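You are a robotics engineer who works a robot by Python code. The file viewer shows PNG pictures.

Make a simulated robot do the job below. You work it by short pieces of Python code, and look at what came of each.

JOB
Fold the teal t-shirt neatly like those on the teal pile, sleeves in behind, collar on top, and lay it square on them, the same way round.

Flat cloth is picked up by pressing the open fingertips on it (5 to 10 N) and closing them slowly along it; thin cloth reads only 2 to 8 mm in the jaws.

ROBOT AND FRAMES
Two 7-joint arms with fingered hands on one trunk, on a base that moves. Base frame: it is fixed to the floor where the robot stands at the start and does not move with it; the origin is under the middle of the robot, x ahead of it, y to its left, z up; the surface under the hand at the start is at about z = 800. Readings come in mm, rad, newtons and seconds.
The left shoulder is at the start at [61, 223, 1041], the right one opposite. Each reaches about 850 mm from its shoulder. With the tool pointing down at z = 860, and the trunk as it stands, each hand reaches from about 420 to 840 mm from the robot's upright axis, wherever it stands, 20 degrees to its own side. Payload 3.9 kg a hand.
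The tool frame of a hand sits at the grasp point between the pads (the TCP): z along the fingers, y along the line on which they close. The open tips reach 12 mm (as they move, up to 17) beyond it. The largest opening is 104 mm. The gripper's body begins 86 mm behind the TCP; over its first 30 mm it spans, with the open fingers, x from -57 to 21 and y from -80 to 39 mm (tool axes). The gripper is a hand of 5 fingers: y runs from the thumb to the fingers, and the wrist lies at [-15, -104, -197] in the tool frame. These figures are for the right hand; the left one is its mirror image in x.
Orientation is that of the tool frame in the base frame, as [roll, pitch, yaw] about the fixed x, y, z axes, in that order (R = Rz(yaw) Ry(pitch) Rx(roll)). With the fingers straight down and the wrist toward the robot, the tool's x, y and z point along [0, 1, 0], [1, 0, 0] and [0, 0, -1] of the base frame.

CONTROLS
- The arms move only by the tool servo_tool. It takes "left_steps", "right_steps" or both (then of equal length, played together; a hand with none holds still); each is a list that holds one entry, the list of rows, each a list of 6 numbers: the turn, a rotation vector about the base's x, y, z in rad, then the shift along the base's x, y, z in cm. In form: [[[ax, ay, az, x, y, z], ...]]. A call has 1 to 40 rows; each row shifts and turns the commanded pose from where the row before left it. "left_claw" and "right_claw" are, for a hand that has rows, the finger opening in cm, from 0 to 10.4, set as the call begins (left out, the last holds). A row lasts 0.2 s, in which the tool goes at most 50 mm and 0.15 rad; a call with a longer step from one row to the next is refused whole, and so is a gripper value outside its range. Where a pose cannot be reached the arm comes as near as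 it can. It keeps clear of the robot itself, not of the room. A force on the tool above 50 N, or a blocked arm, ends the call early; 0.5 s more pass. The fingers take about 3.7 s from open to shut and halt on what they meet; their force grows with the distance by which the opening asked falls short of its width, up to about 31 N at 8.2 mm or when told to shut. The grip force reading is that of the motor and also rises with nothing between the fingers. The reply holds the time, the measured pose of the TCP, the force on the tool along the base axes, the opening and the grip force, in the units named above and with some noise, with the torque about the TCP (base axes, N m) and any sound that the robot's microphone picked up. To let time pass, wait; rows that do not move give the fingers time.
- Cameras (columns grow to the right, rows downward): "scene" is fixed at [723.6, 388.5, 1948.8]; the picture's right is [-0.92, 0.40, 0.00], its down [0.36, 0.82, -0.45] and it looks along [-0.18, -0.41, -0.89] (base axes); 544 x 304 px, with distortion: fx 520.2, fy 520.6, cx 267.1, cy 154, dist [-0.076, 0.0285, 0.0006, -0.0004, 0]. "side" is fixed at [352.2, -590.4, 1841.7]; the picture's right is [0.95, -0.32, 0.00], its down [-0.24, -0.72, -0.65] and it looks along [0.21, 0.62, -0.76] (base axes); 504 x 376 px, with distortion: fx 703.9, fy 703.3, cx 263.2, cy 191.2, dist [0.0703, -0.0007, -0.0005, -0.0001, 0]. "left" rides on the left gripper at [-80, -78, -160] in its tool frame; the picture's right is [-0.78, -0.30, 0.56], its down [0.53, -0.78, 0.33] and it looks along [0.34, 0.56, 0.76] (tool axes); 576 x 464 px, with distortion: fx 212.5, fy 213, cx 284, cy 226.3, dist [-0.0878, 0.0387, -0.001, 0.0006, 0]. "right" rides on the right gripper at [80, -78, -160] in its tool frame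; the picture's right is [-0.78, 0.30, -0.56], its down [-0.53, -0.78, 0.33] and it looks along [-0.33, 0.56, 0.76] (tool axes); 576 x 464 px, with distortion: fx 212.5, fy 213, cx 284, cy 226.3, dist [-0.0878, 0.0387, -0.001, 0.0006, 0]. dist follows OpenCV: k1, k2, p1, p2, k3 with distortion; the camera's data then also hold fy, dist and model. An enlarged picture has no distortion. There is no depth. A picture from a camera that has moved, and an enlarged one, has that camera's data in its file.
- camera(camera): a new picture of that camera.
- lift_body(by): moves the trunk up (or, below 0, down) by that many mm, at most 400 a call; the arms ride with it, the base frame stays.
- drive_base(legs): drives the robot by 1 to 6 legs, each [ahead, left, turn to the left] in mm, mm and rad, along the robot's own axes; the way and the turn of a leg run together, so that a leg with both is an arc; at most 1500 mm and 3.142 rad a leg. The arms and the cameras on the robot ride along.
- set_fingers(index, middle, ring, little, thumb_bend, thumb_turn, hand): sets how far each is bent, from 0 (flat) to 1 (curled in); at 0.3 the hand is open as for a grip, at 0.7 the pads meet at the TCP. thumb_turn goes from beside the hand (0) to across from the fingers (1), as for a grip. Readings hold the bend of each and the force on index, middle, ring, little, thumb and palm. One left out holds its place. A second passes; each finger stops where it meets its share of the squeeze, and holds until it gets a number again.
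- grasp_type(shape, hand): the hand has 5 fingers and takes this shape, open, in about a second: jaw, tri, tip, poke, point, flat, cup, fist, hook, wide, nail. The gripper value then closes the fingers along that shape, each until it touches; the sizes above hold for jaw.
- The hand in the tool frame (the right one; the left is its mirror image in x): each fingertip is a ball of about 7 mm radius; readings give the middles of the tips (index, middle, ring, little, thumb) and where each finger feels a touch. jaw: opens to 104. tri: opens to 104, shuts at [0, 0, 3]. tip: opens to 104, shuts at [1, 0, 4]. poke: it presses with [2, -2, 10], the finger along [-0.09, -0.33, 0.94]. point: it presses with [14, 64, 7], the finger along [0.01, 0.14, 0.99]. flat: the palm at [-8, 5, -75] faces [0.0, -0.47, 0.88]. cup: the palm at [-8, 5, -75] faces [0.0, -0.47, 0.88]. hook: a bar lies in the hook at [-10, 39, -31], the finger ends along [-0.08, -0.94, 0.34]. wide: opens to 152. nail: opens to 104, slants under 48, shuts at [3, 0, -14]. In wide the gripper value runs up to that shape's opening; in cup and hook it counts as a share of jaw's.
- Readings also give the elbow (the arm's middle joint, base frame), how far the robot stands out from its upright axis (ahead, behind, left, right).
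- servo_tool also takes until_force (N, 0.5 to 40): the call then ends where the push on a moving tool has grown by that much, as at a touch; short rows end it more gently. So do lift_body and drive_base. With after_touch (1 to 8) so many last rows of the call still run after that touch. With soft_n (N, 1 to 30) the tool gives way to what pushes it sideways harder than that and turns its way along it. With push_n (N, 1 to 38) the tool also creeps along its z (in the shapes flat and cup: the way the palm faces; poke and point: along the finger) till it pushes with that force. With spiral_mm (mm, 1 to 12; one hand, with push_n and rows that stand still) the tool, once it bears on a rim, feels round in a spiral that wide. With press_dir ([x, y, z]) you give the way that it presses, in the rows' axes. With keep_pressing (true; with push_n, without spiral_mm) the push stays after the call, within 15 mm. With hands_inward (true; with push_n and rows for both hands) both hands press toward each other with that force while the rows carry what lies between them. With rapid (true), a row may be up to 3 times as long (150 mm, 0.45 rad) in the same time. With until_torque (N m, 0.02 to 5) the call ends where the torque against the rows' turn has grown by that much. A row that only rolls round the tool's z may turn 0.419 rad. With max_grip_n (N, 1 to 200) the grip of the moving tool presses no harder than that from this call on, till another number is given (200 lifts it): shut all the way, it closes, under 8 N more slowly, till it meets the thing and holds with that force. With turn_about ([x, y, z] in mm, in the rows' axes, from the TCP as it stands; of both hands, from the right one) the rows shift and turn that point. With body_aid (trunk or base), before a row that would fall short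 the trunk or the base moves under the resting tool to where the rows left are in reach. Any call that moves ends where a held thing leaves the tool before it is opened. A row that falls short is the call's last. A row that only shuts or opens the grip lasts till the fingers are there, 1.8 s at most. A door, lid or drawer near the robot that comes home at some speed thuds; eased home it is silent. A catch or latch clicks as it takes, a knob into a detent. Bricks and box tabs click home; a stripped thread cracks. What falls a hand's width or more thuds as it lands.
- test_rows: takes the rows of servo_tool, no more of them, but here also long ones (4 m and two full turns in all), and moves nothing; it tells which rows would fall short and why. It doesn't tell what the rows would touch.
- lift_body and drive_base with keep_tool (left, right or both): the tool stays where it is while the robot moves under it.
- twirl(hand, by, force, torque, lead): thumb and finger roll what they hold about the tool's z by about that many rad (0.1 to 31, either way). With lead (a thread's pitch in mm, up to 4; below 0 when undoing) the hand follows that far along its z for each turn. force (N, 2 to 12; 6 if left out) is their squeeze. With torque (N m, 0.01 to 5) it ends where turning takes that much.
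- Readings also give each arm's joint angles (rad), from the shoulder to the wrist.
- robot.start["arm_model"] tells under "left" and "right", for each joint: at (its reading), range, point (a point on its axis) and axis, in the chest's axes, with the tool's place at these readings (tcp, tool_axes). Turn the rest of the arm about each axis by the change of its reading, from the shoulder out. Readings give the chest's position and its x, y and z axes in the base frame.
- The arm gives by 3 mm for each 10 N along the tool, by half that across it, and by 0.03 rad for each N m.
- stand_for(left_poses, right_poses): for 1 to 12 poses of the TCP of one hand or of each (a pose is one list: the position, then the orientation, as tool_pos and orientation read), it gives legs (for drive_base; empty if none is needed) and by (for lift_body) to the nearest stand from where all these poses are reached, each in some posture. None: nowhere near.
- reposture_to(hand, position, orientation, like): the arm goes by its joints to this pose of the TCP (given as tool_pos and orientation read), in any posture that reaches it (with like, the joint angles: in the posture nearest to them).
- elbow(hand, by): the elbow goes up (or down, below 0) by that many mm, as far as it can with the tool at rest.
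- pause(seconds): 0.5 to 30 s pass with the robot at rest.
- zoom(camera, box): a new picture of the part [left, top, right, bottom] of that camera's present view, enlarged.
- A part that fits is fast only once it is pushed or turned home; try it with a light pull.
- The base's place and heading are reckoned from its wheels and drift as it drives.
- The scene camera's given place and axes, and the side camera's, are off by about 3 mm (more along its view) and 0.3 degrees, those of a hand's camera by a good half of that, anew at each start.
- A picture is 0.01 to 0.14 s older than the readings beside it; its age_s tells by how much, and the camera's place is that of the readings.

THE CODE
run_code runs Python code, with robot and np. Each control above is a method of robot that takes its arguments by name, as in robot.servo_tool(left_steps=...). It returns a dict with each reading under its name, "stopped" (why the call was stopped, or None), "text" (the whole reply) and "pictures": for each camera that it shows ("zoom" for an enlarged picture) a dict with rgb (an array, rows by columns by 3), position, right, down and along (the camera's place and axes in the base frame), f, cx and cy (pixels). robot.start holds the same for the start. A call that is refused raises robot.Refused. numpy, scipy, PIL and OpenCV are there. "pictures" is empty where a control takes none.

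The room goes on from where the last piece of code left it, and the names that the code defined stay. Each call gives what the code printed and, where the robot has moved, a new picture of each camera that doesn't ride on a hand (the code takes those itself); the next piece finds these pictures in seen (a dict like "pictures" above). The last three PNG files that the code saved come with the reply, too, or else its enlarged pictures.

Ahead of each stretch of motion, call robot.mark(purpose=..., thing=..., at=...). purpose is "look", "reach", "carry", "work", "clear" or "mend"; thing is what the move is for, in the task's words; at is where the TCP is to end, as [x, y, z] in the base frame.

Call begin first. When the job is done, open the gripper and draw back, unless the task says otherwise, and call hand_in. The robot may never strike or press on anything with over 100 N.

Request:
begin()

```text
The code runs in /workdir/runs/start0.
clock: 0.0
left_tool_pos: [491.5, 217.3, 1098.6]
left_orientation: [-3.14, 0.002, 1.571]
left_ft_force: [0.0, 0.0, 0.0]
left_moment: [0.0, 0.0, 0.0]
left_finger_gap: 103.7
left_grasp_force: 0.0
left_shape: jaw
left_bend: [0.3, 0.3, 0.3, 0.3, 0.3, 0.97]
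left_finger forces: [0.0, 0.1, 0.0, 0.0, 0.0, 0.0]
left_fingertips: [[-5.0, 58.2, 2.8], [10.9, 58.5, 3.9], [27.5, 59.7, -0.4], [42.1, 56.6, -19.8], [-0.4, -59.6, 1.4]]
left_joint angles: [2.271, 0.887, -1.375, 1.845, 1.52, -1.686, 0.948]
left_elbow: [252.0, 464.0, 1155.0]
right_tool_pos: [411.1, -147.7, 1068.8]
right_orientation: [-3.135, -0.007, 1.571]
right_ft_force: [0.0, 0.0, 0.0]
right_moment: [0.0, 0.0, 0.0]
right_finger_gap: 103.7
right_grasp_force: 0.0
right_shape: jaw
right_bend: [0.3, 0.3, 0.3, 0.3, 0.3, 0.97]
right_finger forces: [0.0, 0.0, 0.0, 0.1, 0.0, 0.0]
right_fingertips: [[6.3, 58.0, 3.4], [-11.1, 58.5, 4.1], [-28.5, 58.2, 0.6], [-43.2, 57.5, -18.6], [0.8, -59.3, 2.3]]
right_joint angles: [2.36, 0.822, -1.408, 2.14, 1.628, -1.695, 1.323]
right_elbow: [254.0, -450.0, 1180.0]
trunk travel left (down, up): [-167.0, 225.0]
robot x, y, heading: [3.5, 0.3, 0.004]
stands out: [570.0, 430.0, 540.0, 520.0]
chest position: [23.7, 0.3, 1047.7]
chest axes: [[0.9835, 0.0, -0.1809], [0.0, 1.0, -0.0002], [0.1809, 0.0002, 0.9835]]
at 0 s; pictures: scene, side
```

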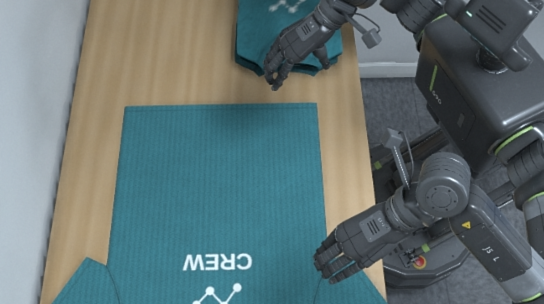

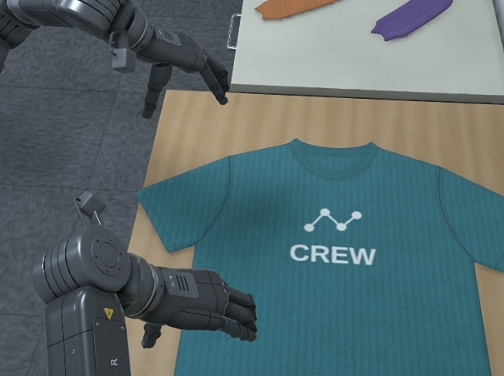

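```python
from PIL import Image
import cv2, json
print(robot.start.keys())
for k,v in robot.start['pictures'].items():
    print(k,{a:(b if a!='rgb' else b.shape) for a,b in v.items()})
pics={}
for c in ['left','right']:
    r=robot.camera(camera=c); p=r['pictures'][c]; pics[c]=p
    print({a:(b if a!='rgb' else b.shape) for a,b in p.items()})
    Image.fromarray(p['rgb']).resize((1152,928),Image.LANCZOS).save(c+'.png')
print(robot.start['arm_model'])
```

```text
dict_keys(['stopped', 'text', 'clock', 'left_tool_pos', 'left_orientation', 'left_ft_force', 'left_moment', 'left_finger_gap', 'left_grasp_force', 'left_shape', 'left_bend', 'left_finger forces', 'left_fingertips', 'left_joint angles', 'left_elbow', 'right_tool_pos', 'right_orientation', 'right_ft_force', 'right_moment', 'right_finger_gap', 'right_grasp_force', 'right_shape', 'right_bend', 'right_finger forces', 'right_fingertips', 'right_joint angles', 'right_elbow', 'trunk travel left (down, up)', 'robot x, y, heading', 'stands out', 'chest position', 'chest axes', 'pictures', 'arm_model'])
scene {'position': array([ 723.6,  388.5, 1948.8]), 'right': array([-0.9167,  0.3996,  0.    ]), 'down': array([ 0.3575,  0.82  , -0.447 ]), 'along': array([-0.1786, -0.4097, -0.8945]), 'f': 520.2, 'cx': 267.1, 'cy': 154.0, 'fy': 520.6, 'dist': array([-0.076 ,  0.0285,  0.0006, -0.0004,  0.    ]), 'model': 'radial', 'age_s': 0.019, 'rgb': (304, 544, 3)}
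right {'position': array([ 334.3,  -68.4, 1229.1]), 'right': array([ 0.2994, -0.7804,  0.5489]), 'down': array([-0.7789, -0.5322, -0.3317]), 'along': array([ 0.551 , -0.3283, -0.7672]), 'f': 212.5, 'cx': 284.0, 'cy': 226.3, 'fy': 213.0, 'dist': array([-0.0878,  0.0387, -0.001 ,  0.0006,  0.    ]), 'model': 'radial', 'age_s': 0.024, 'rgb': (464, 576, 3)}
left {'position': array([ 413.3,  137.2, 1260.2]), 'right': array([-0.2958, -0.7765, -0.5564]), 'down': array([-0.7776,  0.534 , -0.3319]), 'along': array([ 0.5548,  0.3345, -0.7618]), 'f': 212.5, 'cx': 284.0, 'cy': 226.3, 'fy': 213.0, 'dist': array([-0.0878,  0.0387, -0.001 ,  0.0006,  0.    ]), 'model': 'radial', 'age_s': 0.019, 'rgb': (464, 576, 3)}
side {'position': array([ 352.2, -590.4, 1841.7]), 'right': array([ 0.949 , -0.3151,  0.    ]), 'down': array([-0.2392, -0.7205, -0.6509]), 'along': array([ 0.2051,  0.6177, -0.7592]), 'f': 703.9, 'cx': 263.2, 'cy': 191.2, 'fy': 703.3, 'dist': array([ 0.0703, -0.0007, -0.0005, -0.0001,  0.    ]), 'model': 'radial', 'age_s': 0.042, 'rgb': (376, 504, 3)}
{'position': array([ 413.3,  137.2, 1260.2]), 'right': array([-0.2958, -0.7765, -0.5564]), 'down': array([-0.7776,  0.534 , -0.3319]), 'along': array([ 0.5548,  0.3345, -0.7618]), 'f': 212.5, 'cx': 284.0, 'cy': 226.3, 'fy': 213.0, 'dist': array([-0.0878,  0.0387, -0.001 ,  0.0006,  0.    ]), 'model': 'radial', 'age_s': 0.019, 'rgb': (464, 576, 3)}
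{'position': array([ 334.3,  -68.4, 1229.1]), 'right': array([ 0.2994, -0.7804,  0.5489]), 'down': array([-0.7789, -0.5322, -0.3317]), 'along': array([ 0.551 , -0.3283, -0.7672]), 'f': 212.5, 'cx': 284.0, 'cy': 226.3, 'fy': 213.0, 'dist': array([-0.0878,  0.0387, -0.001 ,  0.0006,  0.    ]), 'model': 'radial', 'age_s': 0.024, 'rgb': (464, 576, 3)}
{'left': {'at': [2.2705, 0.8861, -1.37532, 1.84394, 1.51983, -1.68546, 0.94789], 'range': [[-1.15192, 2.96706], [-0.40143, 2.56563], [-2.56563, 2.56563], [0.03491, 2.51327], [-2.86234, 2.86234], [-2.00713, 2.00713], [-3.00197, 3.00197]], 'point': [[38.3, 153.3, 0.4], [38.3, 222.8, 0.5], [85.7, 298.9, 40.6], [205.7, 464.1, 147.0], [247.2, 397.6, 207.1], [310.6, 231.8, 310.9], [351.1, 231.8, 273.7]], 'axis': [[0.0, -1.0, -0.0002], [-0.6452, -0.0002, 0.764], [-0.4832, -0.7745, -0.4082], [0.7478, -0.1227, -0.6524], [-0.308, 0.8065, -0.5047], [-0.5492, -0.5839, -0.5979], [-0.7365, 0.0001, 0.6764]], 'slides': [False, False, False, False, False, False, False], 'tcp': [449.0, 216.8, 135.8], 'tool_axes': [[-0.0004, 1.0, -0.0005], [0.9835, 0.0005, 0.1811], [0.1811, -0.0005, -0.9835]]}, 'right': {'at': [2.35951, 0.82222, -1.40866, 2.13908, 1.62857, -1.69402, 1.32366], 'range': [[-1.15192, 2.96706], [-0.40143, 2.56563], [-2.56563, 2.56563], [0.03491, 2.51327], [-2.86234, 2.86234], [-2.00713, 2.00713], [-3.00197, 3.00197]], 'point': [[38.3, -153.8, 0.4], [38.3, -223.3, 0.4], [85.3, -295.3, 47.9], [203.0, -449.9, 171.3], [222.5, -362.1, 212.2], [237.8, -164.7, 267.4], [278.1, -164.3, 230.0]], 'axis': [[0.0, -1.0, -0.0002], [0.7106, 0.0002, -0.7036], [0.4789, -0.7328, 0.4834], [-0.7845, -0.11, 0.6103], [0.0744, 0.9603, 0.2687], [0.66, -0.2494, 0.7087], [0.7328, 0.0057, -0.6805]], 'slides': [False, False, False, False, False, False, False], 'tcp':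 [375.3, -148.2, 91.7], 'tool_axes': [[-0.0008, 1.0, 0.0075], [0.9844, -0.0006, 0.1757], [0.1757, 0.0076, -0.9844]]}}
at 0 s; pictures: left.png, right.png
```

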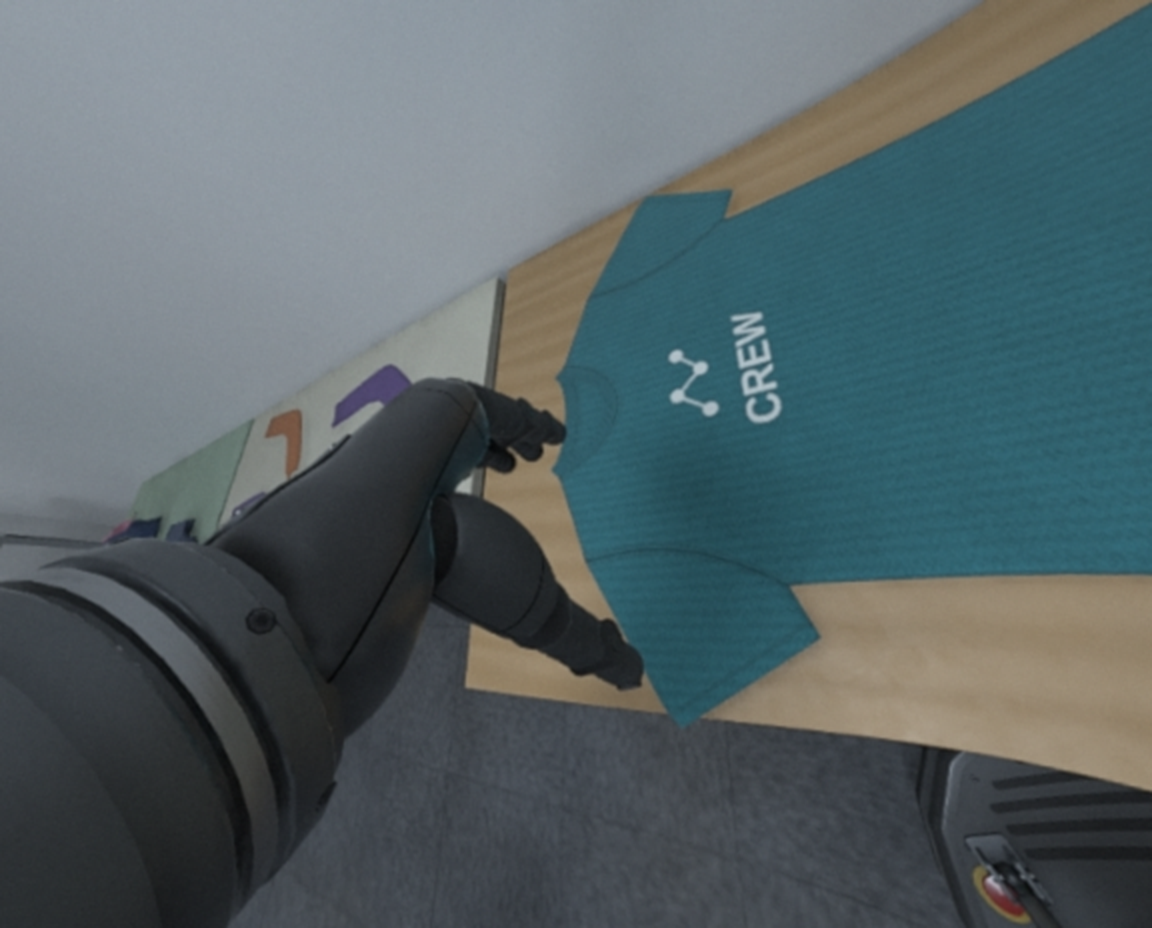

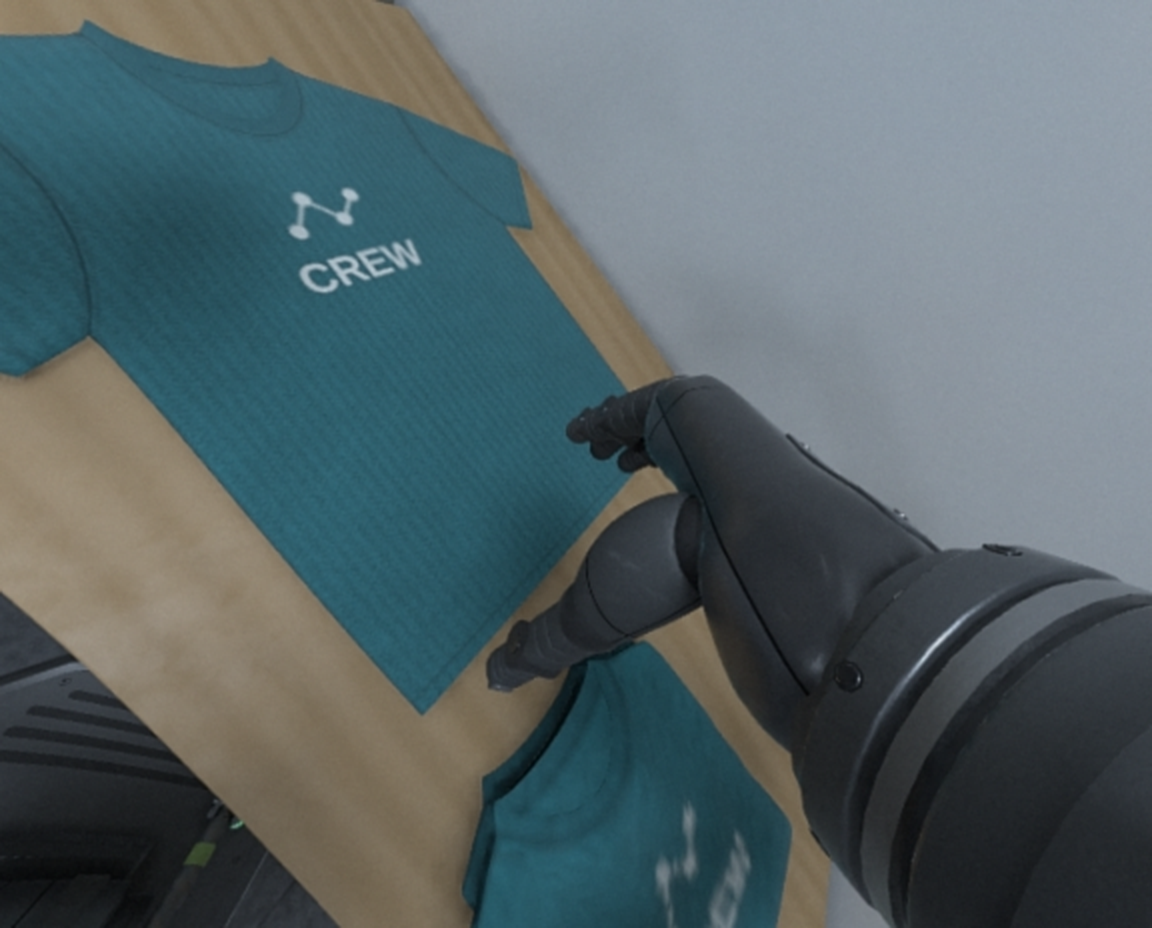

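```python
from PIL import ImageDraw
def proj(p,P):
    P=np.asarray(P,float); d=P-p['position']
    x=d@p['right']; y=d@p['down']; z=d@p['along']
    zz=np.where(z>1,z,np.nan)
    x=x/zz;y=y/zz
    D=p.get('dist',None)
    if D is not None:
        k1,k2,p1,p2,k3=D; r2=x*x+y*y
        rad=1+k1*r2+k2*r2**2+k3*r2**3
        x,y=x*rad+2*p1*x*y+p2*(r2+2*x*x), y*rad+p1*(r2+2*y*y)+2*p2*x*y
    return np.stack([p['f']*x+p['cx'],p.get('fy',p['f'])*y+p['cy']],-1)
def ray(p,uv):
    K=np.array([[p['f'],0,p['cx']],[0,p.get('fy',p['f']),p['cy']],[0,0,1]])
    D=p.get('dist',None)
    if D is None: D=np.zeros(5)
    xy=cv2.undistortPointsIter(np.array(uv,float).reshape(1,1,2),K,np.array(D,float),None,None,(cv2.TERM_CRITERIA_COUNT,50,1e-9)).ravel()
    d=xy[0]*p['right']+xy[1]*p['down']+p['along']
    return d/np.linalg.norm(d)
def onz(p,uv,z=800):
    d=ray(p,uv); return p['position']+d*(z-p['position'][2])/d[2]
def tri(obs):
    A=np.zeros((3,3));b=np.zeros(3)
    for p,uv in obs:
        d=ray(p,uv);M=np.eye(3)-np.outer(d,d);A+=M;b+=M@p['position']
    X=np.linalg.solve(A,b)
    return X,[np.round(proj(p,X)-uv,1) for p,uv in obs]
def ortho(p,z=800,xr=(150,1150),yr=(-800,800),s=0.8,grid=100):
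    # picture: up=+x, left=+y
    W=int((yr[1]-yr[0])*s);H=int((xr[1]-xr[0])*s)
    Y=yr[1]-np.arange(W)/s;X=xr[1]-np.arange(H)/s
    XX,YY=np.meshgrid(X,Y,indexing='ij')
    uv=proj(p,np.stack([XX,YY,np.full_like(XX,z)],-1)).astype(np.float32)
    uv=np.nan_to_num(uv,nan=-10)
    im=cv2.remap(p['rgb'],uv[...,0],uv[...,1],cv2.INTER_CUBIC)
    im=Image.fromarray(im).convert('RGB')
    if grid:
        d=ImageDraw.Draw(im,'RGBA')
        for x in range(int(np.ceil(xr[0]/grid)*grid),xr[1]+1,grid):
            d.line([(0,(xr[1]-x)*s),(W,(xr[1]-x)*s)],fill=(255,255,0,70));d.text((2,(xr[1]-x)*s),str(x),fill=(255,255,0))
        for y in range(int(np.ceil(yr[0]/grid)*grid),yr[1]+1,grid):
            d.line([((yr[1]-y)*s,0),((yr[1]-y)*s,H)],fill=(255,255,0,70));d.text(((yr[1]-y)*s+2,2),str(y),fill=(255,255,0))
    return im
S0=robot.start['pictures']
ortho(S0['scene']).save('a.png');ortho(S0['side']).save('b.png');ortho(S0['right']).save('c.png')
```

```text
at 0 s; pictures: a.png, b.png, c.png
```

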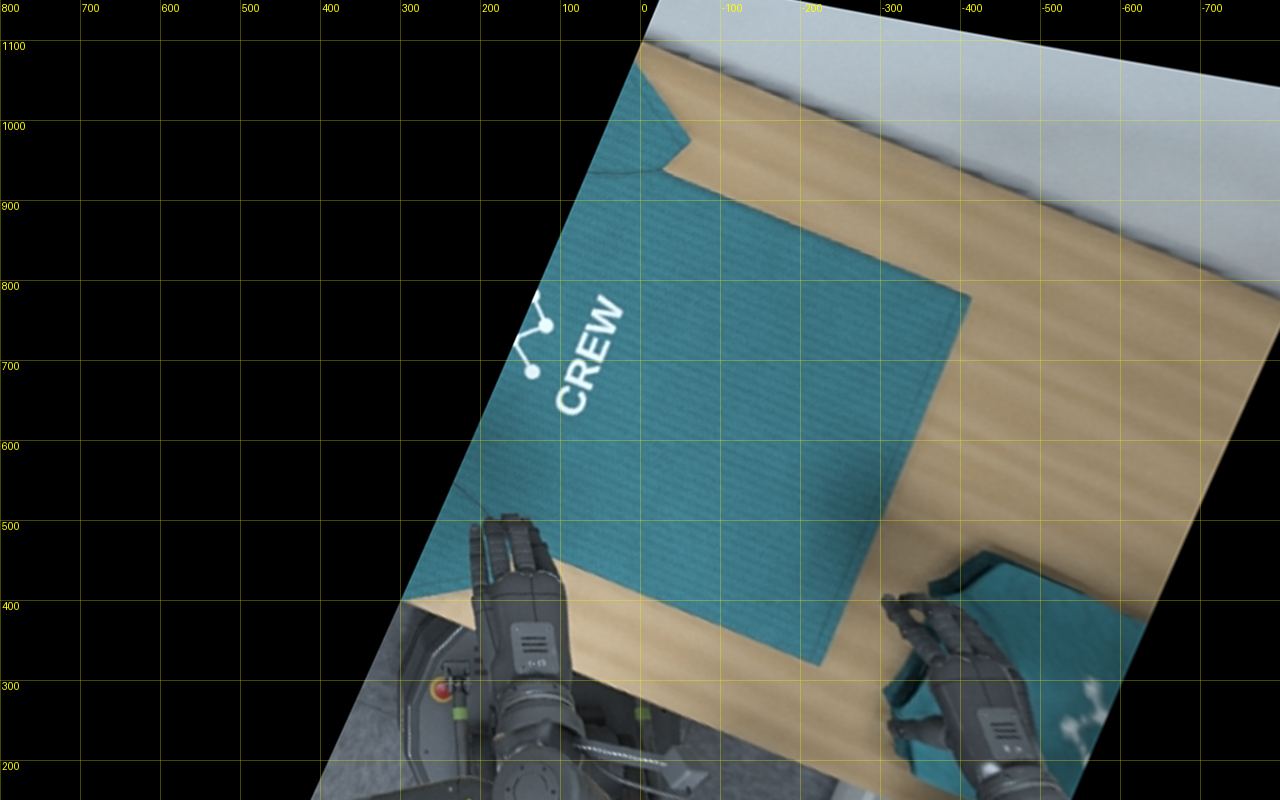

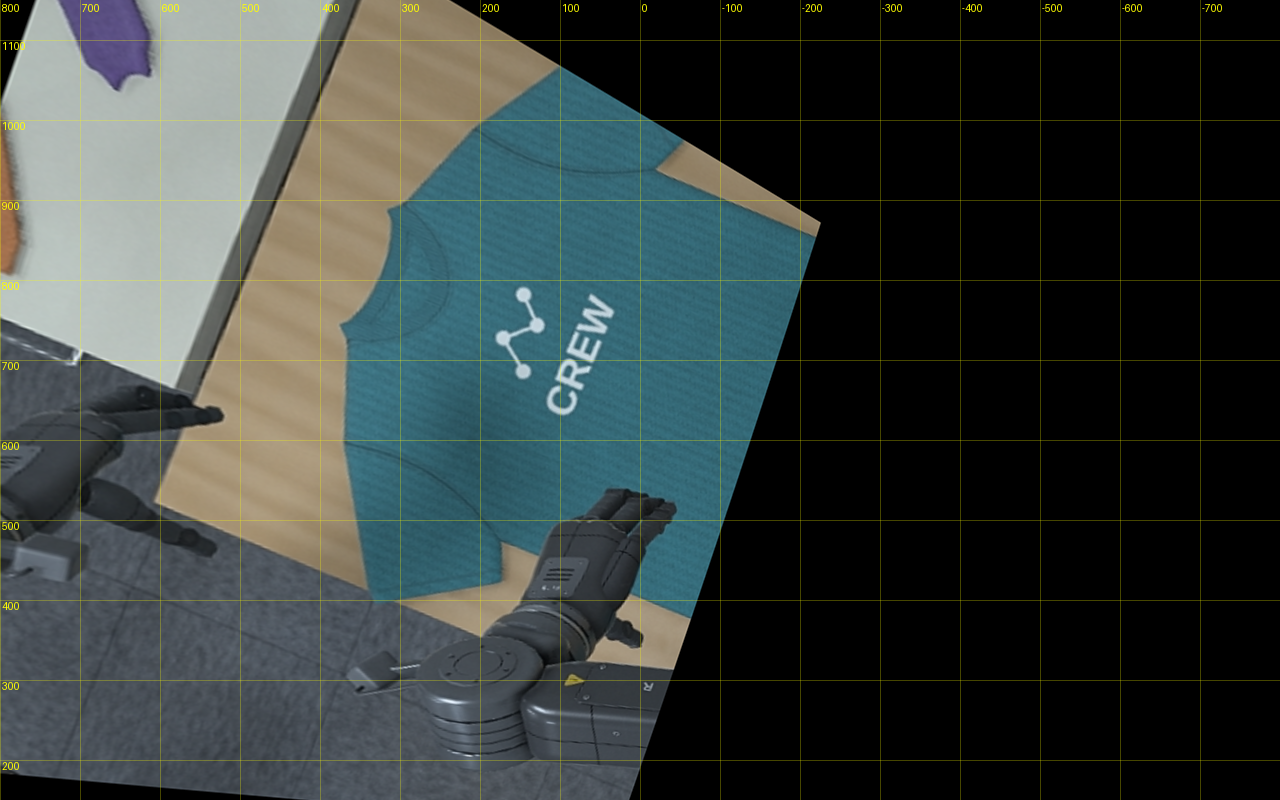

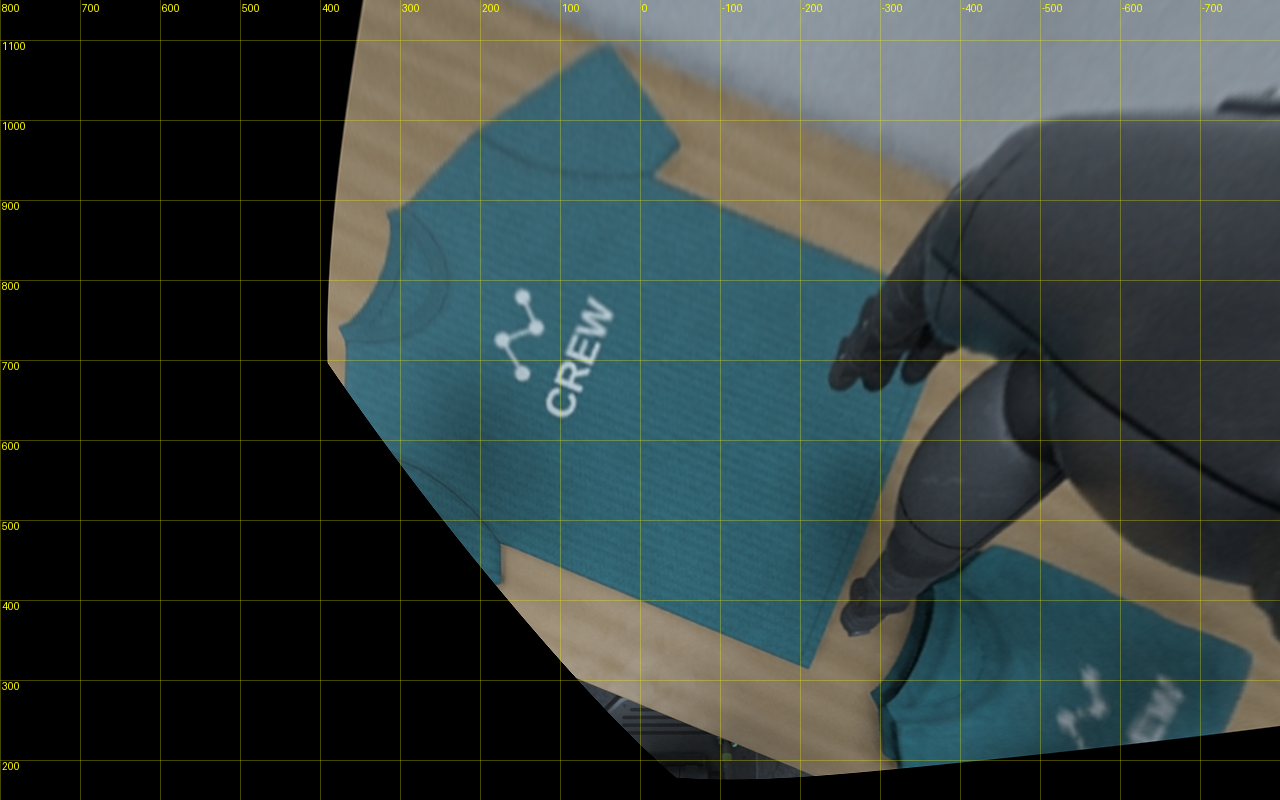

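```python
TH=np.radians(-22.3)
U=np.array([np.cos(TH),np.sin(TH),0]);V=np.array([-np.sin(TH),np.cos(TH),0]);Z=np.array([0,0,1.])
def B(u,v,z=800): return u*U+v*V+z*Z
def T(P): P=np.asarray(P,float); return np.array([P@U,P@V,P[2]])
def ortho(p,z=800,xr=(150,1150),yr=(-800,900),s=0.8,grid=100):
    W=int((yr[1]-yr[0])*s);H=int((xr[1]-xr[0])*s)
    Y=yr[1]-np.arange(W)/s;X=xr[1]-np.arange(H)/s
    XX,YY=np.meshgrid(X,Y,indexing='ij')
    P=XX[...,None]*U+YY[...,None]*V+z*Z
    uv=proj(p,P).astype(np.float32)
    uv=np.nan_to_num(uv,nan=-10)
    im=cv2.remap(p['rgb'],uv[...,0],uv[...,1],cv2.INTER_CUBIC)
    im=Image.fromarray(im).convert('RGB')
    if grid:
        d=ImageDraw.Draw(im,'RGBA')
        for x in range(int(np.ceil(xr[0]/grid)*grid),xr[1]+1,grid):
            d.line([(0,(xr[1]-x)*s),(W,(xr[1]-x)*s)],fill=(255,255,0,70));d.text((2,(xr[1]-x)*s),str(x),fill=(255,255,0))
        for y in range(int(np.ceil(yr[0]/grid)*grid),yr[1]+1,grid):
            d.line([((yr[1]-y)*s,0),((yr[1]-y)*s,H)],fill=(255,255,0,70));d.text(((yr[1]-y)*s+2,2),str(y),fill=(255,255,0))
    return im
ortho(S0['right'],yr=(-700,900)).save('a.png');ortho(S0['left'],yr=(-400,1400),s=0.7).save('b.png')
z=robot.zoom(camera='scene',box=[215,0,375,100])['pictures']['zoom']; zp=z
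print(z['rgb'].shape)
Image.fromarray(z['rgb']).resize((z['rgb'].shape[1]*2,z['rgb'].shape[0]*2),Image.LANCZOS).save('c.png')
```

```text
(307, 544, 3)
at 0 s; pictures: a.png, b.png, c.png
```

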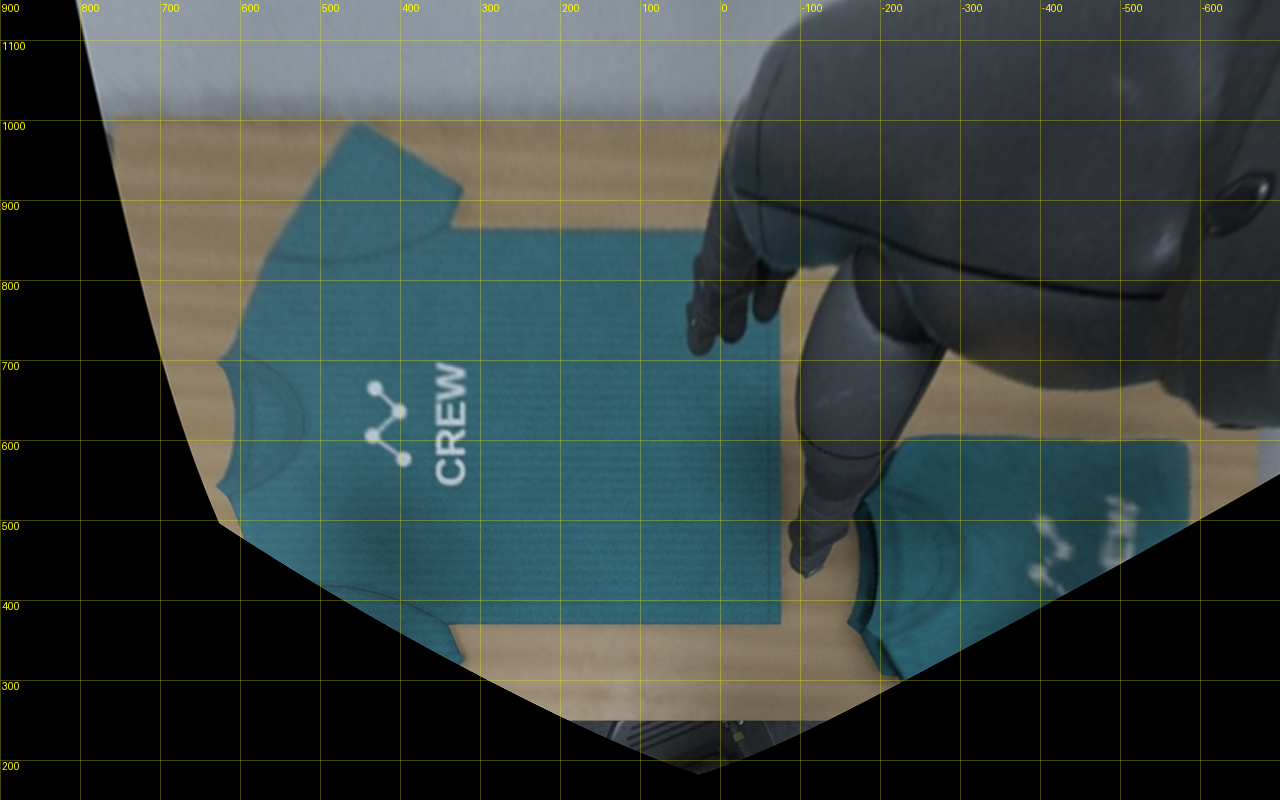

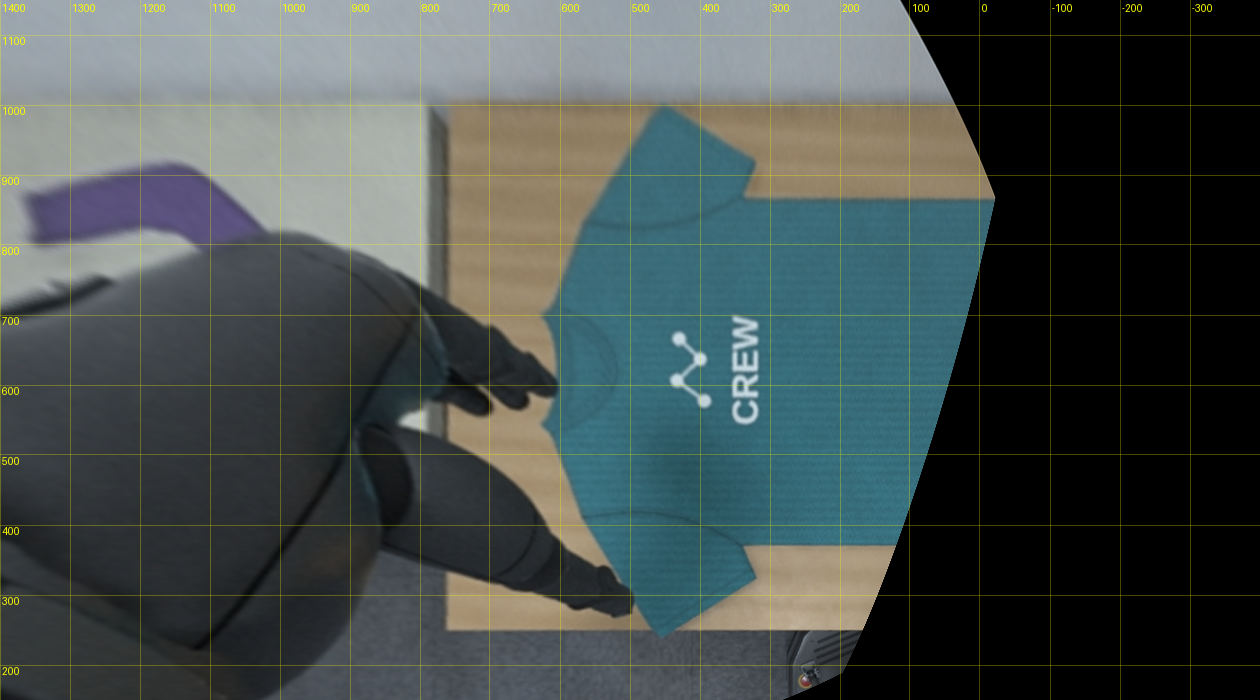

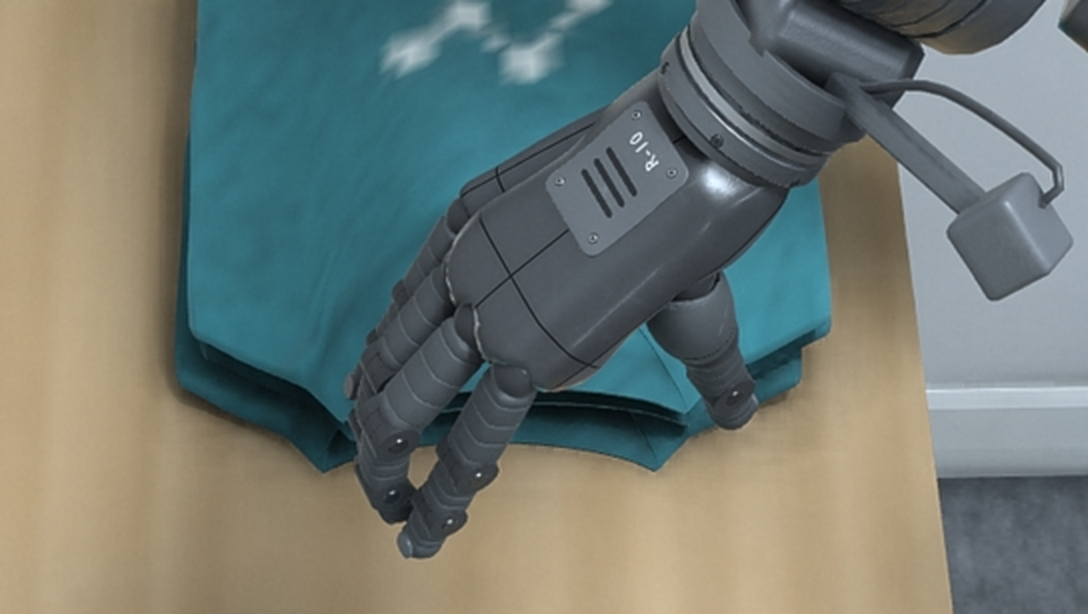

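```python
import time
sc=S0['scene']
for uv in [(365,78),(410,77)]: print('wall foot',T(onz(sc,uv,0)).round())
def zoomsave(cam,box,name,scale=2):
    z=robot.zoom(camera=cam,box=box)['pictures']['zoom']
    Image.fromarray(z['rgb']).resize((z['rgb'].shape[1]*scale,z['rgb'].shape[0]*scale),Image.LANCZOS).save(name)
    return z
zr=zoomsave('right',[220,300,424,464],'a.png')
zb=zoomsave('scene',[344,0,544,304],'b.png')
zc=zoomsave('right',[220,310,340,464],'c.png')
print(zr['rgb'].shape,zb['rgb'].shape,zc['rgb'].shape)
```

```text
wall foot [  48. -715.    0.]
wall foot [-159. -717.    0.]
(461, 576, 3) (307, 544, 3) (461, 576, 3)
at 0 s; pictures: a.png, b.png, c.png
```

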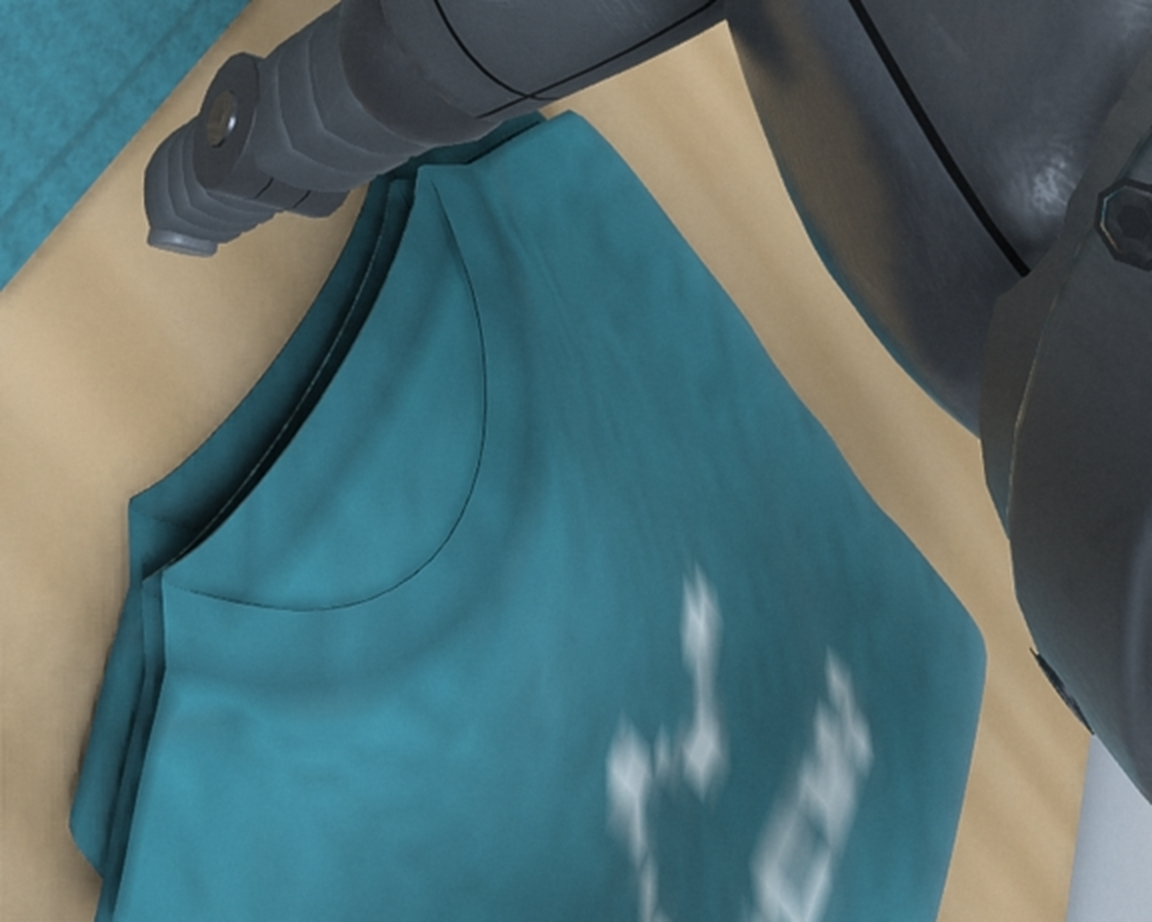

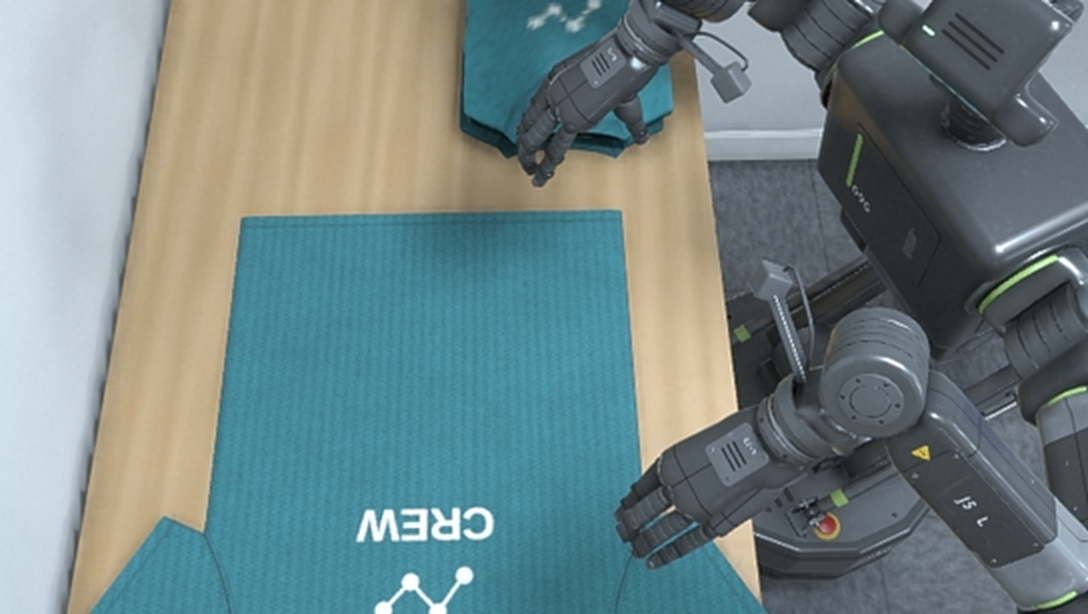

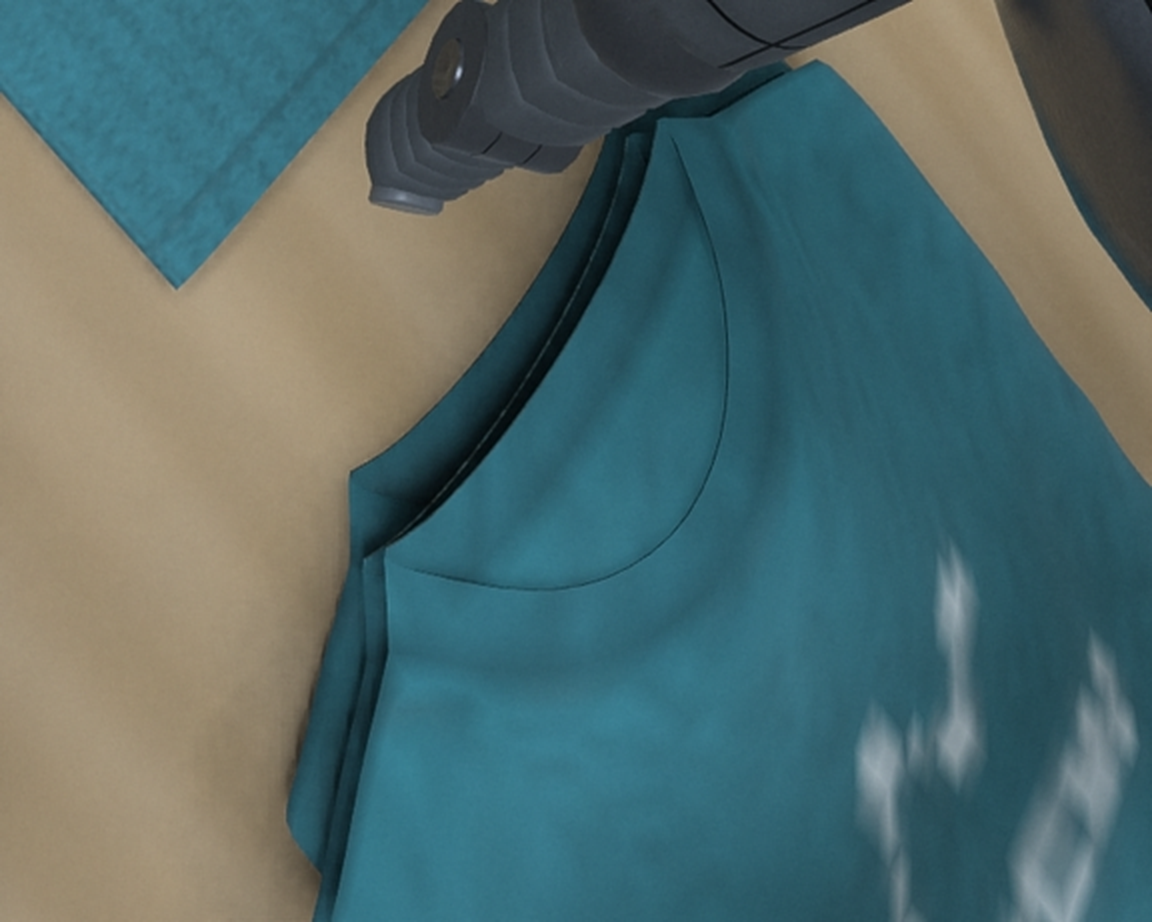

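```python
def h(uv): return (np.array(uv)+0.5)/2-0.5
for name,obs in {
 'top neck near':[(zr,h((163,572))),(zp,h((686,424)))],
 'low neck near':[(zr,h((130,498))),(zp,h((657,470)))],
 'top sh far':[(zr,h((572,112))),(zp,h((191,330)))],
 'low sh near':[(zr,h((70,828))),(zp,h((801,384)))],
 'hem near':[(zc,h((177,290))),(zb,h((621,210)))],
 }.items():
    X,e=tri(obs);print(name,T(X).round(1),e)
for z in (820,835,850):
    print(z,'bottom far corner',T(onz(zr,h((985,640)),z)).round(),'bottom edge',T(onz(zr,h((942,900)),z)).round(),'far edge',T(onz(zr,h((760,340)),z)).round(),
      'sc far',T(onz(zp,h((190,320)),z)).round(),T(onz(zp,h((197,10)),z)).round(),'sc near',T(onz(zp,h((831,325)),z)).round(),T(onz(zp,h((820,190)),z)).round())
print('low',T(onz(zp,h((178,380)),805)).round(),T(onz(zp,h((325,472)),805)).round(),T(onz(zp,h((657,470)),805)).round(),T(onz(zp,h((801,384)),805)).round())
ortho(zr,z=835,xr=(250,650),yr=(-620,-100),s=2,grid=50).save('a.png')
ortho(zp,z=835,xr=(250,650),yr=(-620,-100),s=2,grid=50).save('b.png')
ortho(S0['side'],z=800,xr=(200,1020),yr=(0,800),s=1.3,grid=50).save('c.png')
```

```text
top neck near [ 366.5 -173.3  823.5] [array([5.6, 0.7]), array([2.1, 3.5])]
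low neck near [ 376.4 -162.3  802.2] [array([ 8.8, -0. ]), array([4. , 5.3])]
top sh far [ 581.8 -214.1  836.8] [array([6.9, 3.7]), array([1. , 7.4])]
low sh near [ 311.5 -199.3  814. ] [array([ 9.3, -1.4]), array([4. , 4.5])]
hem near [374.6 -77.4 808.6] [array([10.7, -3.1]), array([1.9, 1.4])]
820 bottom far corner [ 587. -552.  820.] bottom edge [ 491. -558.  820.] far edge [ 592. -363.  820.] sc far [ 584. -241.  820.] [ 582. -421.  820.] sc near [ 300. -232.  820.] [ 298. -308.  820.]
835 bottom far corner [ 577. -529.  835.] bottom edge [ 485. -535.  835.] far edge [ 583. -347.  835.] sc far [ 583. -229.  835.] [ 581. -407.  835.] sc near [ 303. -220.  835.] [ 301. -295.  835.]
850 bottom far corner [ 568. -507.  850.] bottom edge [ 480. -512.  850.] far edge [ 573. -332.  850.] sc far [ 582. -217.  850.] [ 580. -393.  850.] sc near [ 306. -209.  850.] [ 304. -283.  850.]
low [ 590. -219.  805.] [ 525. -168.  805.] [ 380. -166.  805.] [ 313. -211.  805.]
at 0 s; pictures: a.png, b.png, c.png
```

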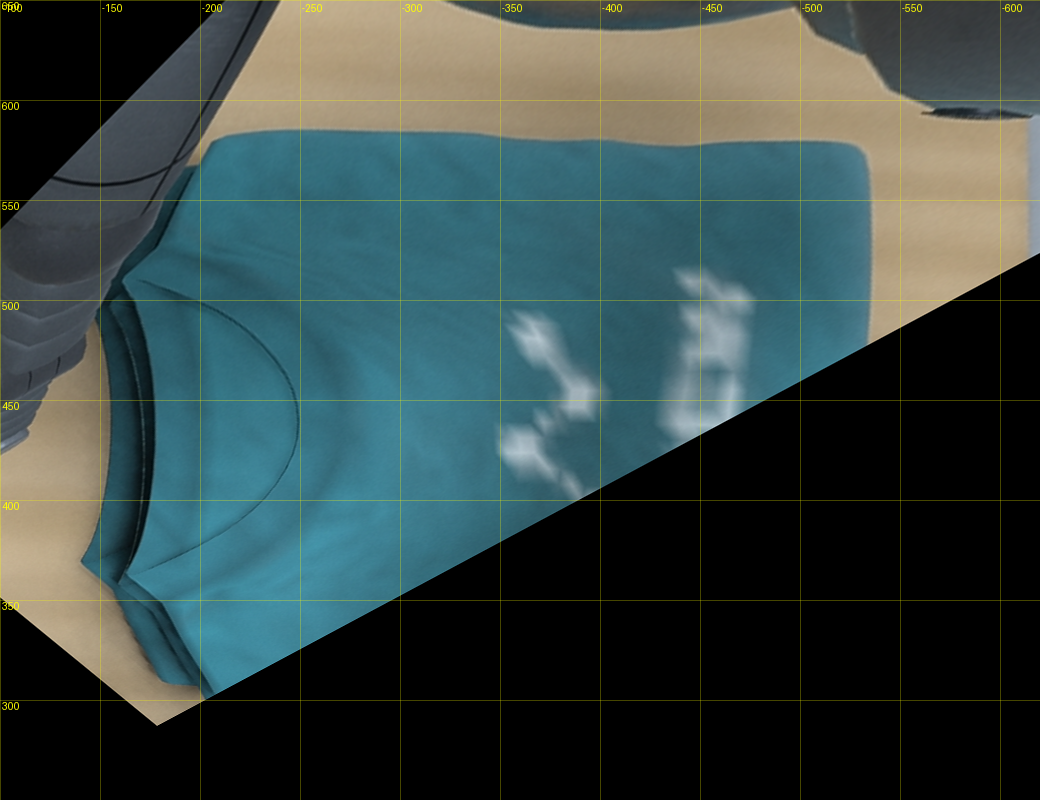

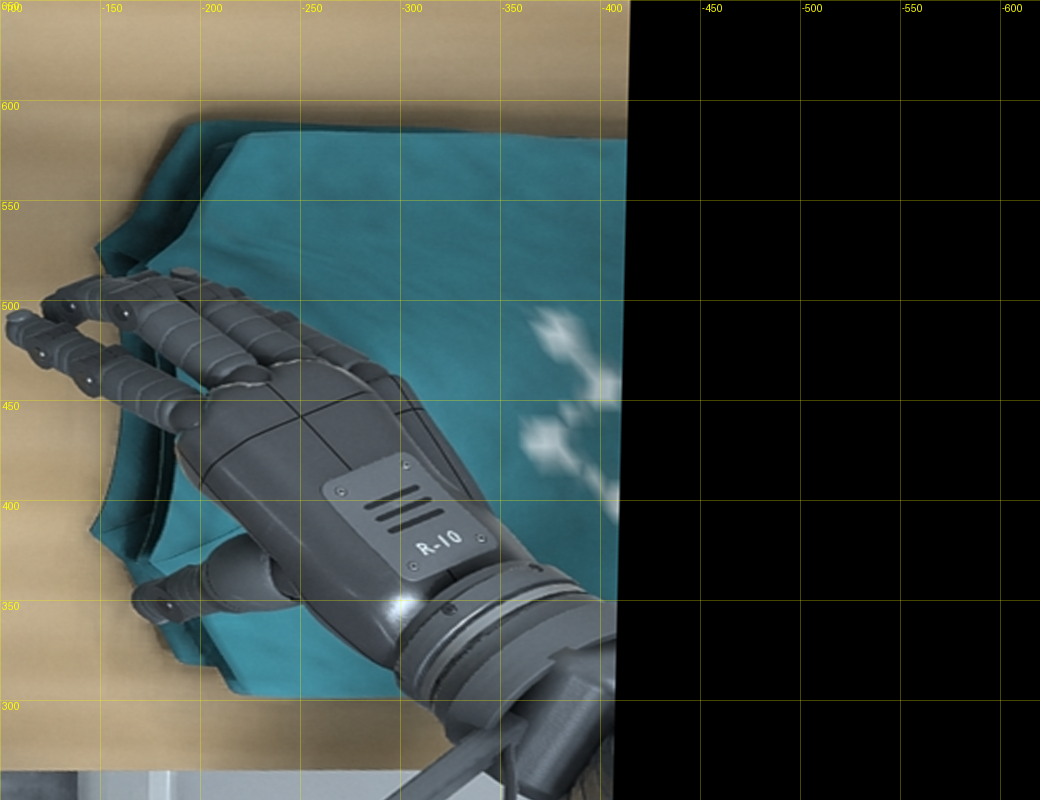

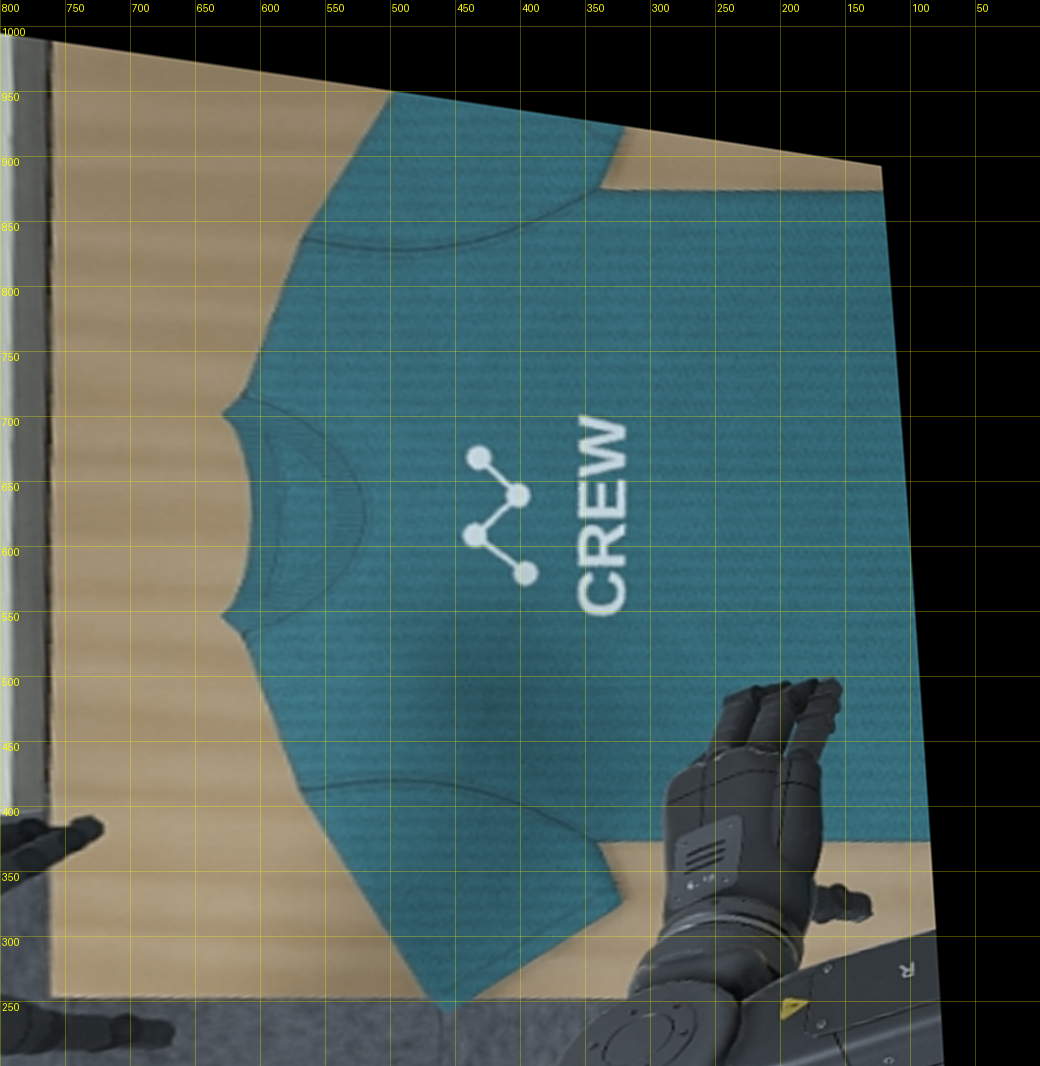

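```python
from scipy.spatial.transform import Rotation as Rot
def Rt(yaw=0,tilt=0,roll=0):
    # yaw: deg about z from table-forward; tilt: fingers lean to tool +y
    R0=np.stack([V,U,-Z],1)
    return Rot.from_rotvec(Z*np.radians(yaw)).as_matrix()@Rot.from_rotvec(U*np.radians(roll)).as_matrix()@Rot.from_rotvec(-V*np.radians(tilt)).as_matrix()@R0
def rpy(R): return Rot.from_matrix(R).as_euler('xyz')
def Rof(o): return Rot.from_euler('xyz',o).as_matrix()
def pose(u,v,z,**k): return [float(a) for a in list(B(u,v,z))+list(rpy(Rt(**k)))]
def legto(st,u,v,head):
    x,y,t=st['robot x, y, heading']; P=B(u,v,0); th=TH+np.radians(head)-t
    d=np.array([[np.cos(t),np.sin(t)],[-np.sin(t),np.cos(t)]])@(P[:2]-[x,y])
    if abs(th)<1e-4: return [float(d[0]),float(d[1]),0.]
    M=np.array([[np.sin(th),-(1-np.cos(th))],[1-np.cos(th),np.sin(th)]])/th
    a=np.linalg.solve(M,d); return [float(a[0]),float(a[1]),float(th)]
st=robot.start
print(legto(st,-20,258,0))
# poses as seen from the planned stand, expressed about the present stand
def rel(P6,u0=-20,v0=258,head=0):
    x,y,t=st['robot x, y, heading']; Rz=Rot.from_rotvec(Z*(t-TH-np.radians(head))).as_matrix()
    p=Rz@(np.array(P6[:3])-B(u0,v0,0))+[x,y,0]
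    return [float(a) for a in list(p)+list(rpy(Rz@Rof(P6[3:])))]
seq=[(481,812,0),(450,1100,15),(400,1350,35),(740,1080,25),(430,825,30)]
L=[rel(pose(u,563,z,tilt=t)) for u,z,t in seq];R_=[rel(pose(u,-46,z,tilt=t)) for u,z,t in seq]
r=robot.stand_for(left_poses=L,right_poses=R_);print(r['text'])
def rows_between(p0,R0,p1,R1,n):
    rv=Rot.from_matrix(R1@R0.T).as_rotvec()/n; d=(np.array(p1)-p0)/n/10
    return [[float(a) for a in list(rv)+list(d)]]*n
def chain(p,R,Ps):
    out=[]
    for P in Ps:
        out+=rows_between(p,R,P[:3],Rof(P[3:]),1);p=np.array(P[:3]);R=Rof(P[3:])
    return out
r=robot.test_rows(left_steps=[chain(np.array(st['left_tool_pos']),Rof(st['left_orientation']),L)],right_steps=[chain(np.array(st['right_tool_pos']),Rof(st['right_orientation']),R_)]);print(r['text']);print(r.keys())
```

```text
[27.582524720836876, 257.62866163337895, -0.3932084231947355]
legs: [[75.0, 0.0, 0.0]]
by: 100.0
every row is in reach
left fingertips at the last pose, as now bent (base frame): [[503.0, 301.0, 853.0], [504.0, 318.0, 852.0], [503.0, 335.0, 856.0], [491.0, 350.0, 871.0], [401.0, 307.0, 795.0]]
right fingertips at the last pose, as now bent (base frame): [[505.0, -296.0, 852.0], [507.0, -313.0, 852.0], [505.0, -330.0, 856.0], [494.0, -345.0, 871.0], [403.0, -302.0, 795.0]]
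dict_keys(['stopped', 'text', 'every row is in reach', 'left fingertips at the last pose, as now bent (base frame)', 'right fingertips at the last pose, as now bent (base frame)', 'pictures'])
at 0 s; pictures: scene, side
```

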